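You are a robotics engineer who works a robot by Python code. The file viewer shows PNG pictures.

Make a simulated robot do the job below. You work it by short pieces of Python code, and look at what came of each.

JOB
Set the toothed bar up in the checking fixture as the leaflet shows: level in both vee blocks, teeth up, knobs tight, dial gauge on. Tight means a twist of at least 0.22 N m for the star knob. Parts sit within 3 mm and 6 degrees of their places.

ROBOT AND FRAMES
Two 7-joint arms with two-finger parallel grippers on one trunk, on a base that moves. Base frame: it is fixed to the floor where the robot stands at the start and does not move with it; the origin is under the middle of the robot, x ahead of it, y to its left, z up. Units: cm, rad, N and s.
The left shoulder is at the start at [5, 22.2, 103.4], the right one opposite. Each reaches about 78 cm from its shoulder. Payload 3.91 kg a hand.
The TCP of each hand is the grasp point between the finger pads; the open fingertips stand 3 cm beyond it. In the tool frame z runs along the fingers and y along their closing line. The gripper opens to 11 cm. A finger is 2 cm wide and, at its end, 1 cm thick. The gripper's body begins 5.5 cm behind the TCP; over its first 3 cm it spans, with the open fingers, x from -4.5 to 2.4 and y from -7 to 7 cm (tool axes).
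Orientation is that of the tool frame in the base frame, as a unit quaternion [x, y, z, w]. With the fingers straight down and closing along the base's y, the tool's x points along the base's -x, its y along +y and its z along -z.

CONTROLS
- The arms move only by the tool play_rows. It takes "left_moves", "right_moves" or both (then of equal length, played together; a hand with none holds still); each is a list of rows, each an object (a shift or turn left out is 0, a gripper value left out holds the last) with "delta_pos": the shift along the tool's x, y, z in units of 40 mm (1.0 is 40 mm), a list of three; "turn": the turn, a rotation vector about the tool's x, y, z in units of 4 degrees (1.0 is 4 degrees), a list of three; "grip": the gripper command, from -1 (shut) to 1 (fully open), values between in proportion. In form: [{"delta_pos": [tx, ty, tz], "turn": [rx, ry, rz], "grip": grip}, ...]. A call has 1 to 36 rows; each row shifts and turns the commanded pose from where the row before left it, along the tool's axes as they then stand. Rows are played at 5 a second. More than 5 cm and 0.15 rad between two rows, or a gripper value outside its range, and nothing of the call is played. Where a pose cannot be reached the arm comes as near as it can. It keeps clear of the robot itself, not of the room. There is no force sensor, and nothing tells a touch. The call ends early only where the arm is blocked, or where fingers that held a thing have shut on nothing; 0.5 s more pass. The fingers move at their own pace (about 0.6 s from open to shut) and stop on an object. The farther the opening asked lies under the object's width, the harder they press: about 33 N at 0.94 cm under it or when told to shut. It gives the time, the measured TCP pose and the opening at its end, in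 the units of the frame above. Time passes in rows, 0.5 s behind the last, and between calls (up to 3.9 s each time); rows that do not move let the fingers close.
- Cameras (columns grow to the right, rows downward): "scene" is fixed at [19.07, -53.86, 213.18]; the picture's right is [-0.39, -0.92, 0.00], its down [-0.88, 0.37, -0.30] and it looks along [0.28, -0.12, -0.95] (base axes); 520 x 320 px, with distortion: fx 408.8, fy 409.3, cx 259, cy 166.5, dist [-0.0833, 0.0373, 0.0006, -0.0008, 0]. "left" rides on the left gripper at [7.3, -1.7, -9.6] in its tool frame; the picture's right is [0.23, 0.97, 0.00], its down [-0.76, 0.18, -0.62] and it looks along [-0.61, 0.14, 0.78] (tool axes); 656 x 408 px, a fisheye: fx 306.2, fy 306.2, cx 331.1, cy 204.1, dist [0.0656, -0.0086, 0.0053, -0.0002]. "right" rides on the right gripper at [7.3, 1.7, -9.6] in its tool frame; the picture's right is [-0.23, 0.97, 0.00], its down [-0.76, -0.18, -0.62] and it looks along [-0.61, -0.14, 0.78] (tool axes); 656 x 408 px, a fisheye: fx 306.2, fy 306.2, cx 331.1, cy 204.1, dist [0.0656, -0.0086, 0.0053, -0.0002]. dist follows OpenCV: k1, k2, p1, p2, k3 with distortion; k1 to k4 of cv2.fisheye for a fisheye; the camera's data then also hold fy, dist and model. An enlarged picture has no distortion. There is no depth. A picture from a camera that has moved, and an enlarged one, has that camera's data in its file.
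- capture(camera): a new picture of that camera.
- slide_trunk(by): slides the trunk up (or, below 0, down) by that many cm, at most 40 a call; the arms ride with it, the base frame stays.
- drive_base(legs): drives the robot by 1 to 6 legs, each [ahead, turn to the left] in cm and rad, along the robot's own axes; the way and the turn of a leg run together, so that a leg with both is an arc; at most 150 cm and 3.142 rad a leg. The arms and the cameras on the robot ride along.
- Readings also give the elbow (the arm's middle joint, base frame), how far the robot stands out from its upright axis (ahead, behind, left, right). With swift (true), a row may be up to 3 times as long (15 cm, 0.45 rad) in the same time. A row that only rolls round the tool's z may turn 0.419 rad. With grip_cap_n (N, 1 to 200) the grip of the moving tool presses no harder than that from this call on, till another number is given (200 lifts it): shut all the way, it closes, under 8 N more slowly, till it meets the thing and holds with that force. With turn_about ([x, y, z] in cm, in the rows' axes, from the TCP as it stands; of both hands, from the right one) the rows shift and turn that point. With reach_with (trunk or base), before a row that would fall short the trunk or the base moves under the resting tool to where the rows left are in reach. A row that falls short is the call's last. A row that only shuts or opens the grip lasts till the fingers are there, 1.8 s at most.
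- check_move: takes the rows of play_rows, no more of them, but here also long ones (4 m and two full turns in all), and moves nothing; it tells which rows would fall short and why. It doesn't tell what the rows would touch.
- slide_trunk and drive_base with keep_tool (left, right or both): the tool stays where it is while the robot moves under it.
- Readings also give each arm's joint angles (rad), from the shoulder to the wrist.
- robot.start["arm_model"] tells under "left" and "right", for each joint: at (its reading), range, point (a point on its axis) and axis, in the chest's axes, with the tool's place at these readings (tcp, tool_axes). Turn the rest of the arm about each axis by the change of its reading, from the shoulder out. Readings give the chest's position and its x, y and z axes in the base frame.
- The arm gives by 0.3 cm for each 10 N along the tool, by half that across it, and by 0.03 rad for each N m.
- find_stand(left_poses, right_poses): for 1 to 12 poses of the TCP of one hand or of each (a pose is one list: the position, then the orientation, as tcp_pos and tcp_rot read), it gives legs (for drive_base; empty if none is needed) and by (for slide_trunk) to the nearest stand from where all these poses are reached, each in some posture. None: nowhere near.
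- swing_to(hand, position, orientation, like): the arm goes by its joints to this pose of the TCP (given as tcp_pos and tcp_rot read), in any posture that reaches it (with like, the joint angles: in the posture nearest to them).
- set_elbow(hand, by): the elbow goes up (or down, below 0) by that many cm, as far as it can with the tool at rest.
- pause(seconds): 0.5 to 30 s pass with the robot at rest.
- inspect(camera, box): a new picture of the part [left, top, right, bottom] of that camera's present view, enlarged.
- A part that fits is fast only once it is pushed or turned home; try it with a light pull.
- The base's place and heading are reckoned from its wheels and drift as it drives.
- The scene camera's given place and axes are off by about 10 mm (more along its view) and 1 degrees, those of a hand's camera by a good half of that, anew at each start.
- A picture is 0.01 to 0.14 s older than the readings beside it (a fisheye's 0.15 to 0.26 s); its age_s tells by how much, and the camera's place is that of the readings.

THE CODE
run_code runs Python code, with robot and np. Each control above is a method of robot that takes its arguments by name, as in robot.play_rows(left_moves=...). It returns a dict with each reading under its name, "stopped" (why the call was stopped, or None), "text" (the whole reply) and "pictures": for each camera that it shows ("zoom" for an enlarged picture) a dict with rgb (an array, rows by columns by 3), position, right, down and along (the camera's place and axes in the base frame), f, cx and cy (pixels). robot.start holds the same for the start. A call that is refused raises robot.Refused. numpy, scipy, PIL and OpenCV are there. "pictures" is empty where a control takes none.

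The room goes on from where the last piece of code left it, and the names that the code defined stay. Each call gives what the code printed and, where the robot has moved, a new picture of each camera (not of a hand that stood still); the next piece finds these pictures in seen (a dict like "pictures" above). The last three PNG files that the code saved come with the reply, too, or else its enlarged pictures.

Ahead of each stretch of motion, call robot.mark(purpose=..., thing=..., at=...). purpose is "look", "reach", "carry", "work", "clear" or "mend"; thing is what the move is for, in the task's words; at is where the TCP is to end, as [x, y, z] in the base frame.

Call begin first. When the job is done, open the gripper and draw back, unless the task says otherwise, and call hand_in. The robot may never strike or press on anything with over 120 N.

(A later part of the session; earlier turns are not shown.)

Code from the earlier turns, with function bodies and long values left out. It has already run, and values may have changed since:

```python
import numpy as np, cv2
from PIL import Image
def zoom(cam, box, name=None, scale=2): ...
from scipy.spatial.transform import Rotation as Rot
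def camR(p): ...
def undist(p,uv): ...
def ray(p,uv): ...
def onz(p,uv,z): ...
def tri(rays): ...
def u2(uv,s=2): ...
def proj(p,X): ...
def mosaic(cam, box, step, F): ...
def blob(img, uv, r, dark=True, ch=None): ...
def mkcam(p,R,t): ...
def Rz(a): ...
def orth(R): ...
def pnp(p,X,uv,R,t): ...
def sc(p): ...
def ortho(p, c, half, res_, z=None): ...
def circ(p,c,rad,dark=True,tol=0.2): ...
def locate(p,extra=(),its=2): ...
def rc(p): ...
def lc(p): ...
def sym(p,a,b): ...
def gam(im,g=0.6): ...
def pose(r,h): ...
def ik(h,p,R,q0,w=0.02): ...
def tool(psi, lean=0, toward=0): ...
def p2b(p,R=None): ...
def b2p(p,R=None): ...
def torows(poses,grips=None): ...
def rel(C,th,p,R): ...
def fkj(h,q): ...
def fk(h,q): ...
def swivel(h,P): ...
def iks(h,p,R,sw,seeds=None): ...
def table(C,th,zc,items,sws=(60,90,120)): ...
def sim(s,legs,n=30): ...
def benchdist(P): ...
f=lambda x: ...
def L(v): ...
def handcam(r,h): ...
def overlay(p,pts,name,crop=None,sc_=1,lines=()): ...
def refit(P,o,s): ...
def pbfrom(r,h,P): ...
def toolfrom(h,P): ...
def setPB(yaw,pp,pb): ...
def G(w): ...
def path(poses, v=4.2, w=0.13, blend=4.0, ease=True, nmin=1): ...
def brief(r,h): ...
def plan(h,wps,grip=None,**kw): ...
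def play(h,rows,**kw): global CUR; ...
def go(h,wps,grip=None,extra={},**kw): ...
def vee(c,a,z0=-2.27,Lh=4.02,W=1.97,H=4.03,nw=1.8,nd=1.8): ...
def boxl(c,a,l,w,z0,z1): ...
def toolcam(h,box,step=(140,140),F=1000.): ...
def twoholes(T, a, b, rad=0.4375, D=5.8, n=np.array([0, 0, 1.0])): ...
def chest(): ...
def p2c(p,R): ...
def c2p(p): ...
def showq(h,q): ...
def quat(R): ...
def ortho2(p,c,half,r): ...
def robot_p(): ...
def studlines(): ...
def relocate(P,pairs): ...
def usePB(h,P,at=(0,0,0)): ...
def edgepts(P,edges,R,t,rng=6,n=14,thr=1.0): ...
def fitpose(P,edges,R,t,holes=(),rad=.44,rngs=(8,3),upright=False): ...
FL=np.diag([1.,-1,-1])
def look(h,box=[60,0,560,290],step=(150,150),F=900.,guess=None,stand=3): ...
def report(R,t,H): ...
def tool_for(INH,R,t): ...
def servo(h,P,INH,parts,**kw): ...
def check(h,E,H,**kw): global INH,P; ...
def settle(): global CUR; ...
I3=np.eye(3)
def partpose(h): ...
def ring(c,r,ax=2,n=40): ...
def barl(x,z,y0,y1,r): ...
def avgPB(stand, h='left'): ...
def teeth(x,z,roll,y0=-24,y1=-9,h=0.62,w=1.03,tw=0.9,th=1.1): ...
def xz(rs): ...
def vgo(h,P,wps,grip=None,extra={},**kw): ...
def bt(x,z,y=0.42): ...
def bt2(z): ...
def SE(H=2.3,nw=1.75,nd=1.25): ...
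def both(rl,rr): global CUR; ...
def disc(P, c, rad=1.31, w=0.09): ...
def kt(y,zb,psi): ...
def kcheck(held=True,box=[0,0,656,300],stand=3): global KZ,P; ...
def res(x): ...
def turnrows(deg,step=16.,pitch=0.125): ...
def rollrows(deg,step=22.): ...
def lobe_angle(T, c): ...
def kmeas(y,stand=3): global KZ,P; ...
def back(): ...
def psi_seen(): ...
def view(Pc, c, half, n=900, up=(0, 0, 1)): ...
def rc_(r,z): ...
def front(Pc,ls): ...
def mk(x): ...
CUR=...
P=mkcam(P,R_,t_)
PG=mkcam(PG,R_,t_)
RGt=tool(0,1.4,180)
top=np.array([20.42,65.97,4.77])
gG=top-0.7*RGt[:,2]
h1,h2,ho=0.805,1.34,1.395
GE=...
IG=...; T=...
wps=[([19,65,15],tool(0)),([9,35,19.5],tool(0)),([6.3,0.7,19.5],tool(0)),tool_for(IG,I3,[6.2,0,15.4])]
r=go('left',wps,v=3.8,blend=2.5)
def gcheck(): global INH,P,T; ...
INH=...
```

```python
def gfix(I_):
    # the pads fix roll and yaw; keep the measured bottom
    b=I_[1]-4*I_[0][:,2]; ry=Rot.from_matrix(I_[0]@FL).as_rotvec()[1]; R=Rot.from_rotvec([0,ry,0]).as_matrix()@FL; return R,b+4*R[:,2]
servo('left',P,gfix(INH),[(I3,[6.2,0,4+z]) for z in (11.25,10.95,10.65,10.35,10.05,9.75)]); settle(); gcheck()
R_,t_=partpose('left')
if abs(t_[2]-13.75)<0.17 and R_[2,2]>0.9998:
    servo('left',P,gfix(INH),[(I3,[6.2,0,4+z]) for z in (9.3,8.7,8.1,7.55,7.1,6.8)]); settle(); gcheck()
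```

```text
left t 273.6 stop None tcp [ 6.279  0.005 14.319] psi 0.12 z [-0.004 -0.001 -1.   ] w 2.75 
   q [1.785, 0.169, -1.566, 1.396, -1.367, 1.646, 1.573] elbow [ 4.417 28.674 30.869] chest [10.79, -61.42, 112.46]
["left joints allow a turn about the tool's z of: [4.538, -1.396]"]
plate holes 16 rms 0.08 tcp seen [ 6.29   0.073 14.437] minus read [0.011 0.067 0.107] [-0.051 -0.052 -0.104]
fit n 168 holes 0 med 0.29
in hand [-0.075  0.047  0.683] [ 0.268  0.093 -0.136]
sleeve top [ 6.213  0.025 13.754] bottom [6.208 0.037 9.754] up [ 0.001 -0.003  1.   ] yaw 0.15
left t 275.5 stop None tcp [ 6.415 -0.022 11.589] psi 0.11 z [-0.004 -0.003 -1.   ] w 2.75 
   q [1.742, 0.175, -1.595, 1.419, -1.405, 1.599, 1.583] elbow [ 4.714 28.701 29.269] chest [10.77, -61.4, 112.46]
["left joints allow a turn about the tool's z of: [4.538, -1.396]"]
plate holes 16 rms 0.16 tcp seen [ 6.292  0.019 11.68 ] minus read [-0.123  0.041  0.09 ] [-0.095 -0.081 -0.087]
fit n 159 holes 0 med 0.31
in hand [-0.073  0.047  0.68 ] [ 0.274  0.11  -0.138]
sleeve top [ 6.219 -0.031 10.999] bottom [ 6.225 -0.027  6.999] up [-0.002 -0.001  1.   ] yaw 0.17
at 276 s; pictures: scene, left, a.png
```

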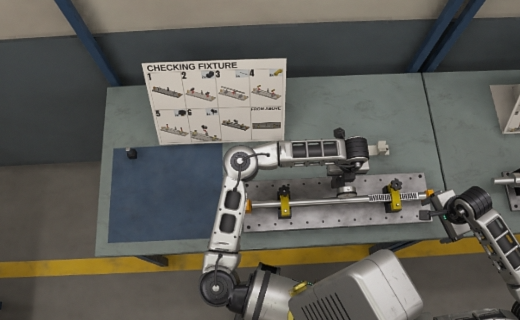

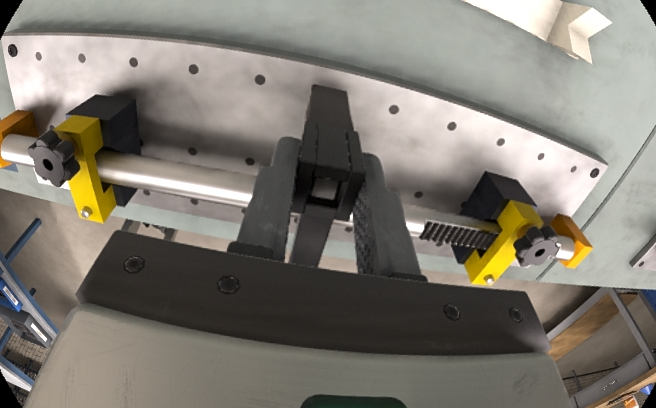

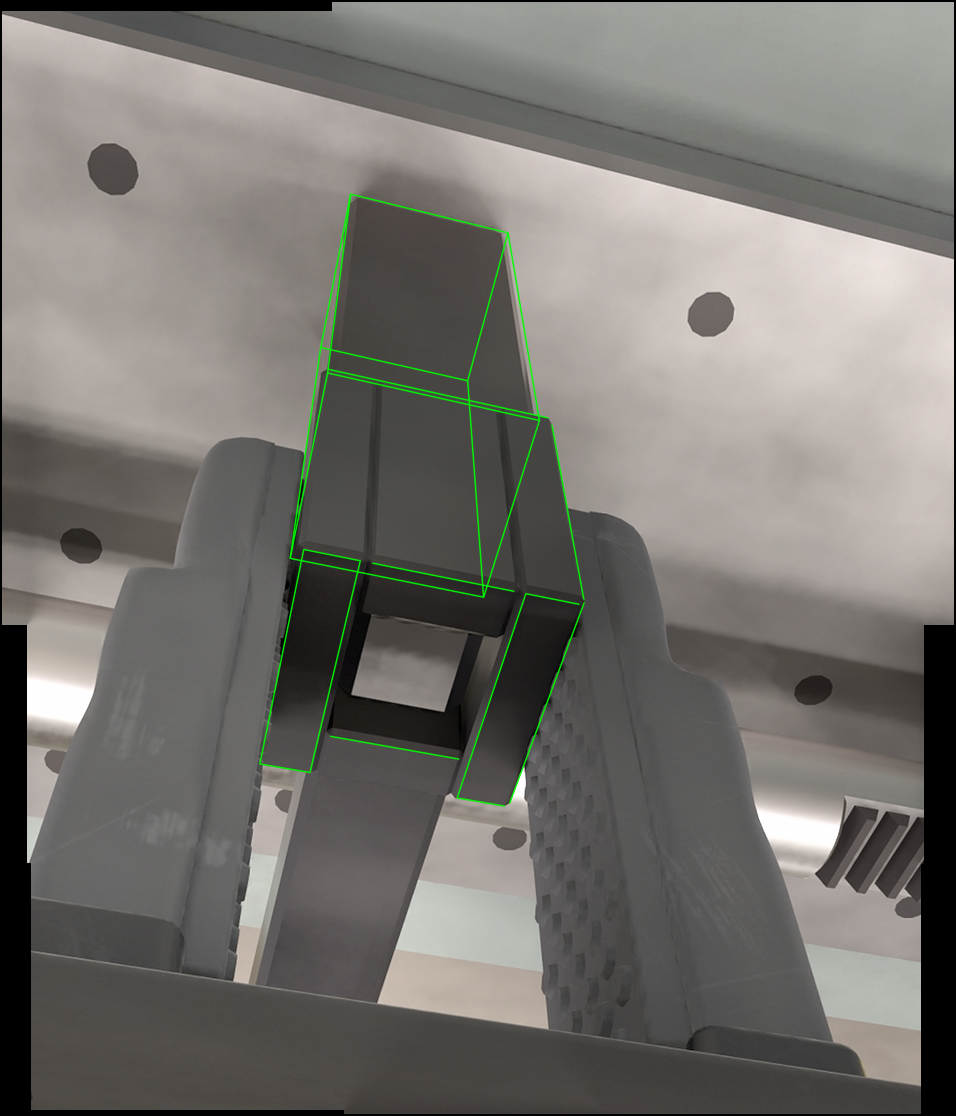

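```python
p,R=b2p(*pose(CUR,'left'))
wps=[(p+[0.3,0,6],R),(p+[0.5,0,13],R),([-5,30,24],tool(-20))]
print(robot.check_move(left_moves=plan('left',wps,v=3.5,blend=2.5))['text'])
robot.mark(purpose='clear',thing='dial gauge',at=L(p2b([-5,30,24])))
play('left',[{'grip':G(6)}])
go('left',wps,v=3.5,blend=2.5,grip=11); settle()
P=look('left',box=[0,0,656,320],stand=4)
MF=sc(mosaic('scene',[85,50,460,270],(86,53),2450.))
overlay(MF,[],'a.png',sc_=0.7)
Z=mkcam(mosaic('left',[380,0,656,300],(109,109),1500.),camR(P),P['position']); VF=view(Z,[2,2,7],22,1200); overlay(VF,[],'b.png');
```

```text
every row is in reach
left t 276.6 stop None tcp [ 6.419 -0.063 11.319] psi 0.12 z [-0.002 -0.002 -1.   ] w 5.95 
   q [1.738, 0.176, -1.599, 1.424, -1.408, 1.593, 1.585] elbow [ 4.781 28.967 29.219] chest [10.78, -61.42, 112.45]
["left joints allow a turn about the tool's z of: [4.538, -1.396]"]
left t 280.0 stop None tcp [-5.002 30.136 24.119] psi -20.03 z [ 0.002 -0.    -1.   ] w 10.98 
   q [2.054, 1.15, -1.26, 2.311, -0.876, 1.95, 1.314] elbow [-4.041 56.356 31.199] chest [10.59, -61.49, 112.28]
["left joints allow a turn about the tool's z of: [4.363, -1.745]"]
   rows 15 err [-0.002  0.136  0.119] [-0.001 -0.115 -0.029]
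plate holes 13 rms 0.13 tcp seen [-4.967 30.154 24.184] minus read [0.039 0.009 0.065] [-0.082 -0.053 -0.192]
at 280 s; pictures: scene, left, a.png, b.png
```

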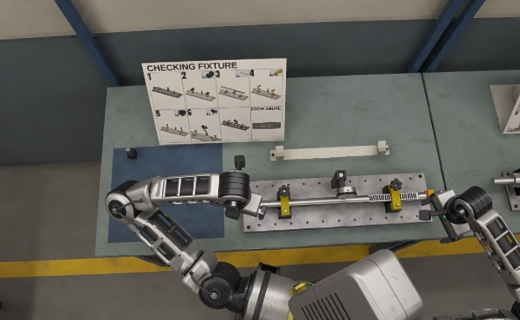

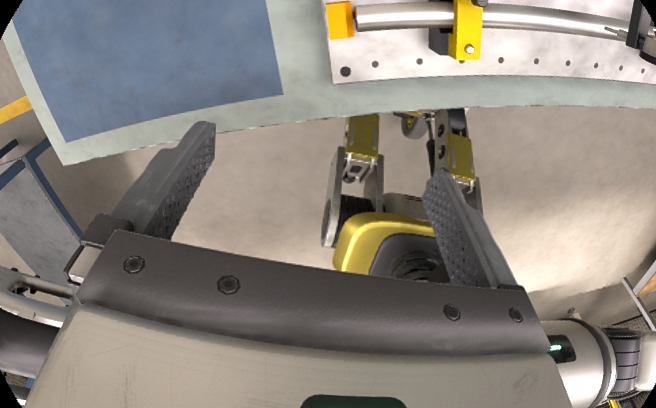

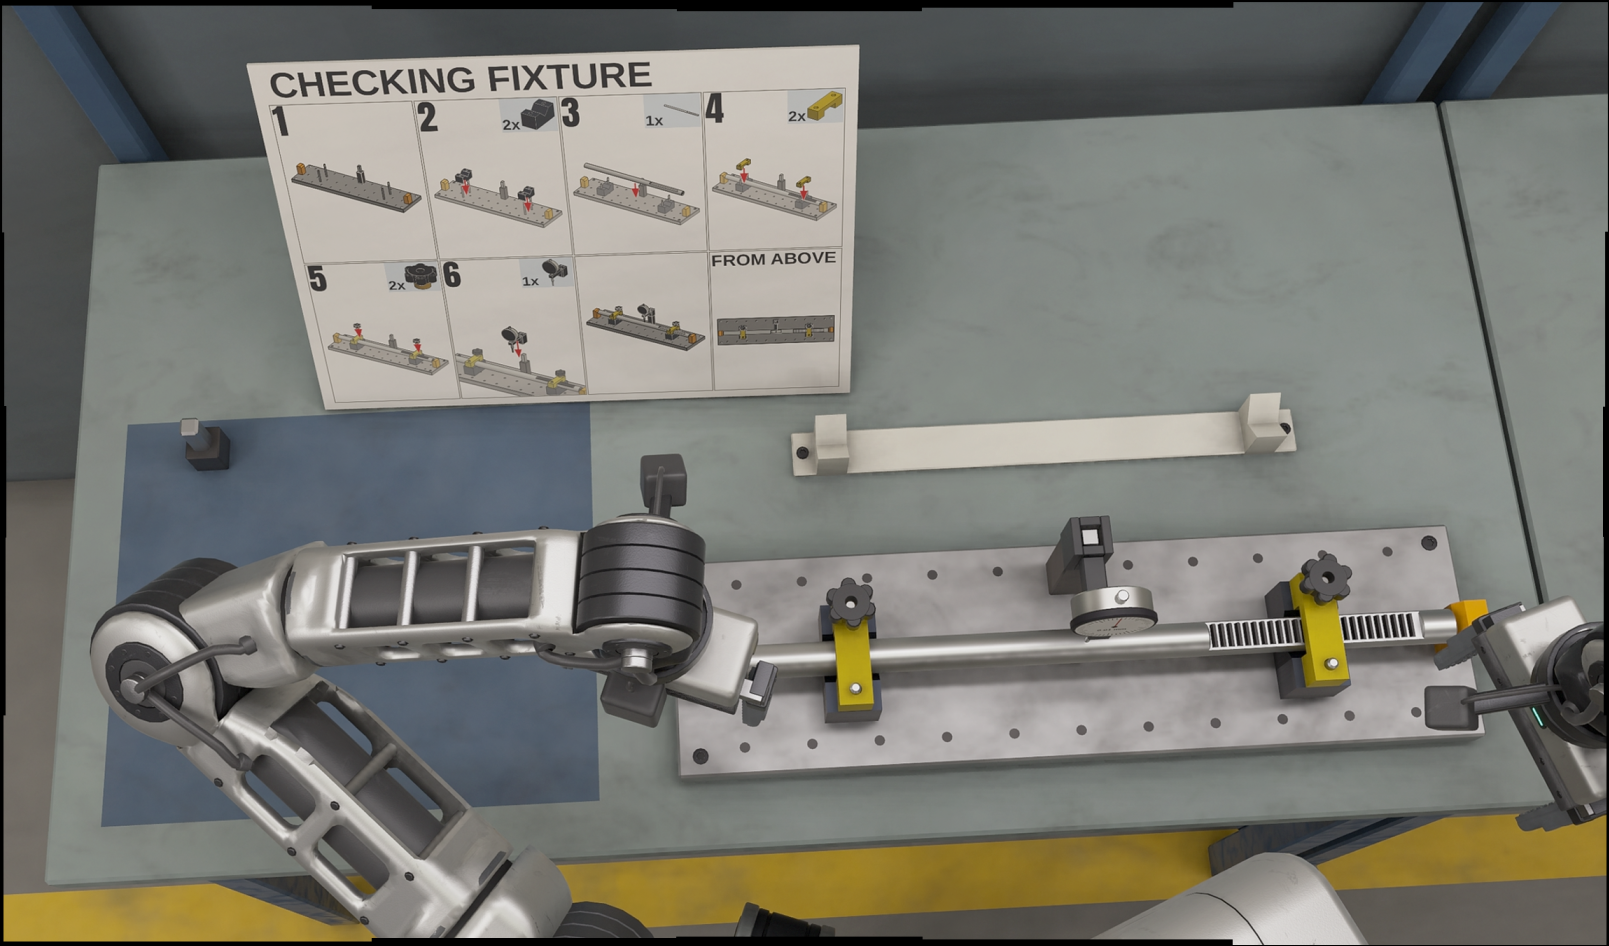

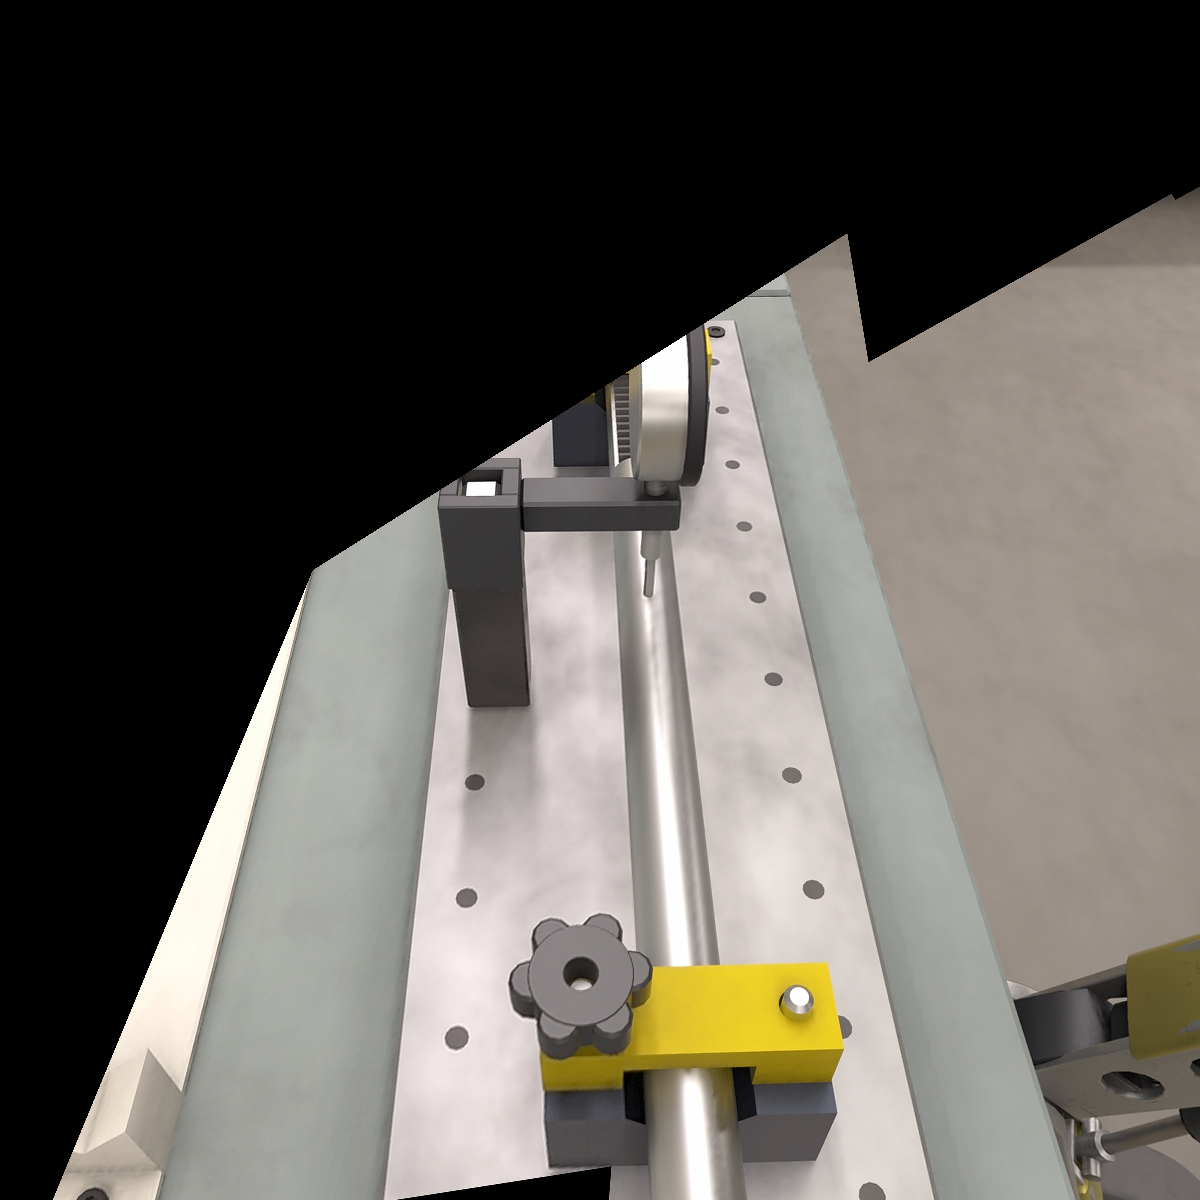

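```python
PRF=look('right',box=[250,0,656,220],stand=None)
ZR=mkcam(mosaic('right',[380,0,580,180],(109,109),1600.),camR(PRF),PRF['position'])
ls=teeth(0,3.97,0,-24,-19.5,h=0.72,w=1.02,tw=0.84,th=1.11)[2:]+[ring([0,-27,3.97],1.25,1)]+boxl((0,-17),0,8,2.4,4,6.28)
V=view(ZR,[0,-21,5],8,900); i1=overlay(V,[],None,lines=ls)
V=view(MF,[0,-19,5],10,900); i2=overlay(V,[],None,lines=ls+teeth(0,3.97,0,-15,-9,tw=0.84,th=1.11)[2:])
Image.fromarray(np.hstack([i1,i2])).save('a.png')
ims=[]
for y,a in ((-17,146.06+19),(17,-178+2.3)):
    im=gam(ortho(MF,np.array([2.9,y,8.58]),2.5,0.01)[0],.6)
    for k in range(6): t=np.radians(a+60*k); cv2.circle(im,(int(250-133*np.sin(t)),int(250-133*np.cos(t))),48,(0,255,0),1,cv2.LINE_AA)
    ims.append(im)
V=view(MF,[3,0,11],7,500); ims.append(overlay(V,[],None,lines=boxl((6.2,0),0,2.79,2.79,7,11)))
Image.fromarray(np.hstack(ims)).save('b.png'); brief(CUR,'right')
```

```text
plate holes 13 rms 0.86 tcp seen [-10.44  -22.606  19.765] minus read [-0.129  0.148  0.096] [-0.123 -0.098 -0.346]
right t 280.5 stop None tcp [-10.312 -22.754  19.669] psi 107.90 z [-0.003  0.004 -1.   ] w 9.98 
   q [2.25, 1.117, -1.88, 1.974, -1.182, 1.742, -1.368] elbow [-35.908 -34.874  33.299] chest [10.6, -61.5, 112.28]
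at 280 s; pictures: a.png, b.png
```

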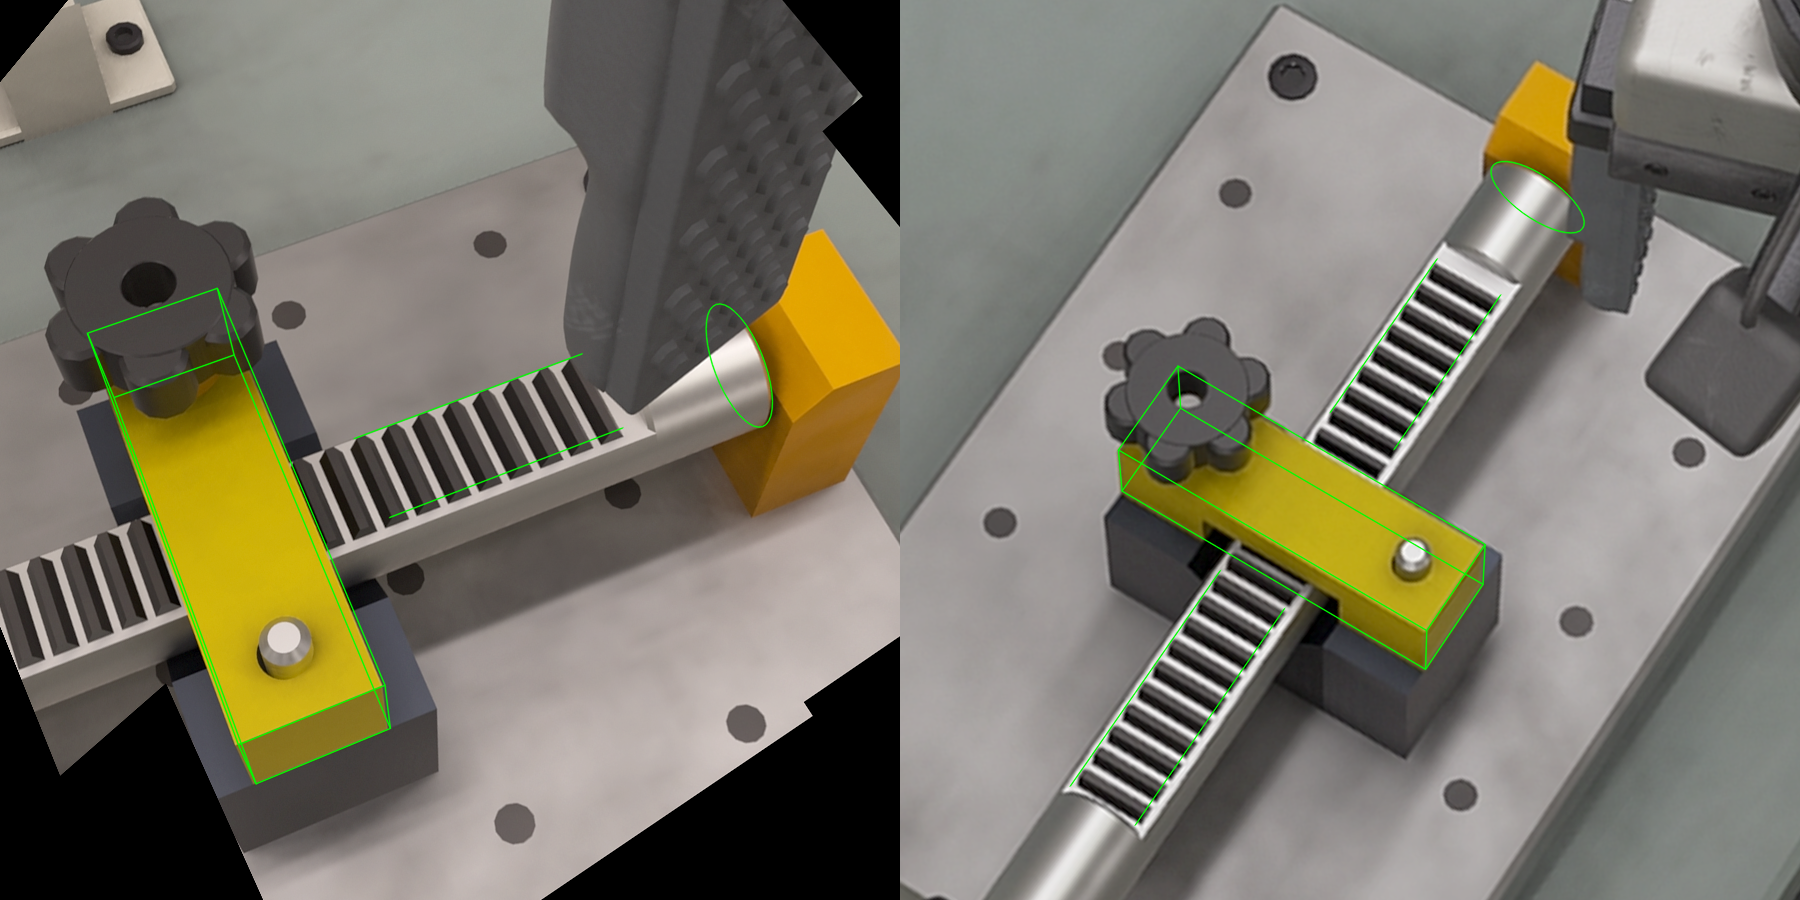

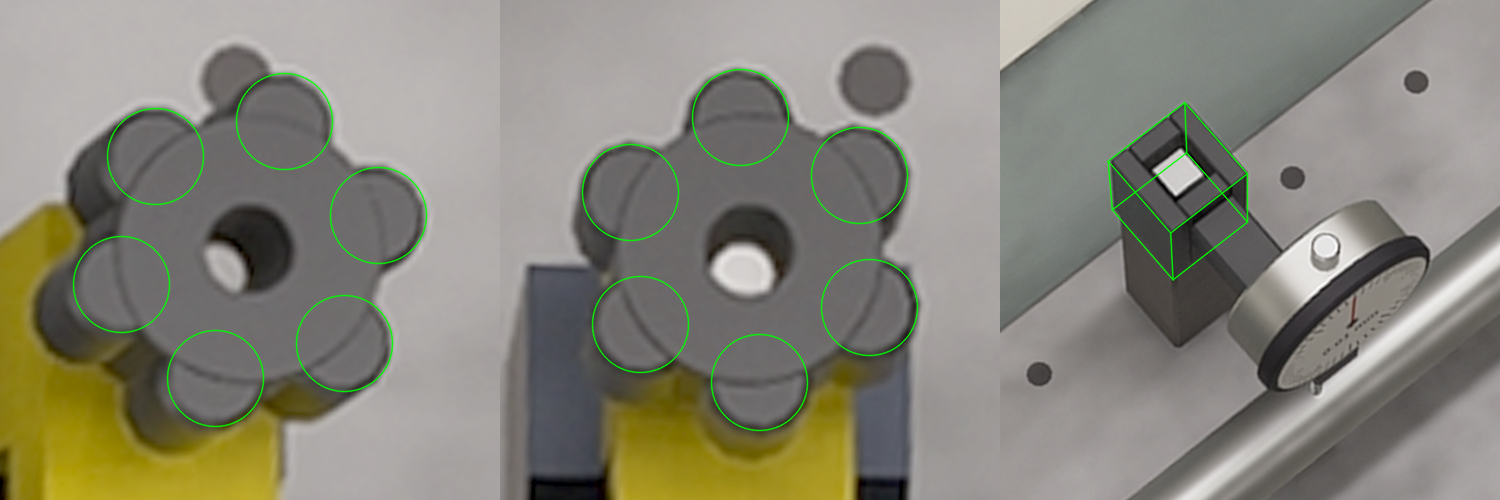

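Request:
hand_in()

```text
Handed in.
```

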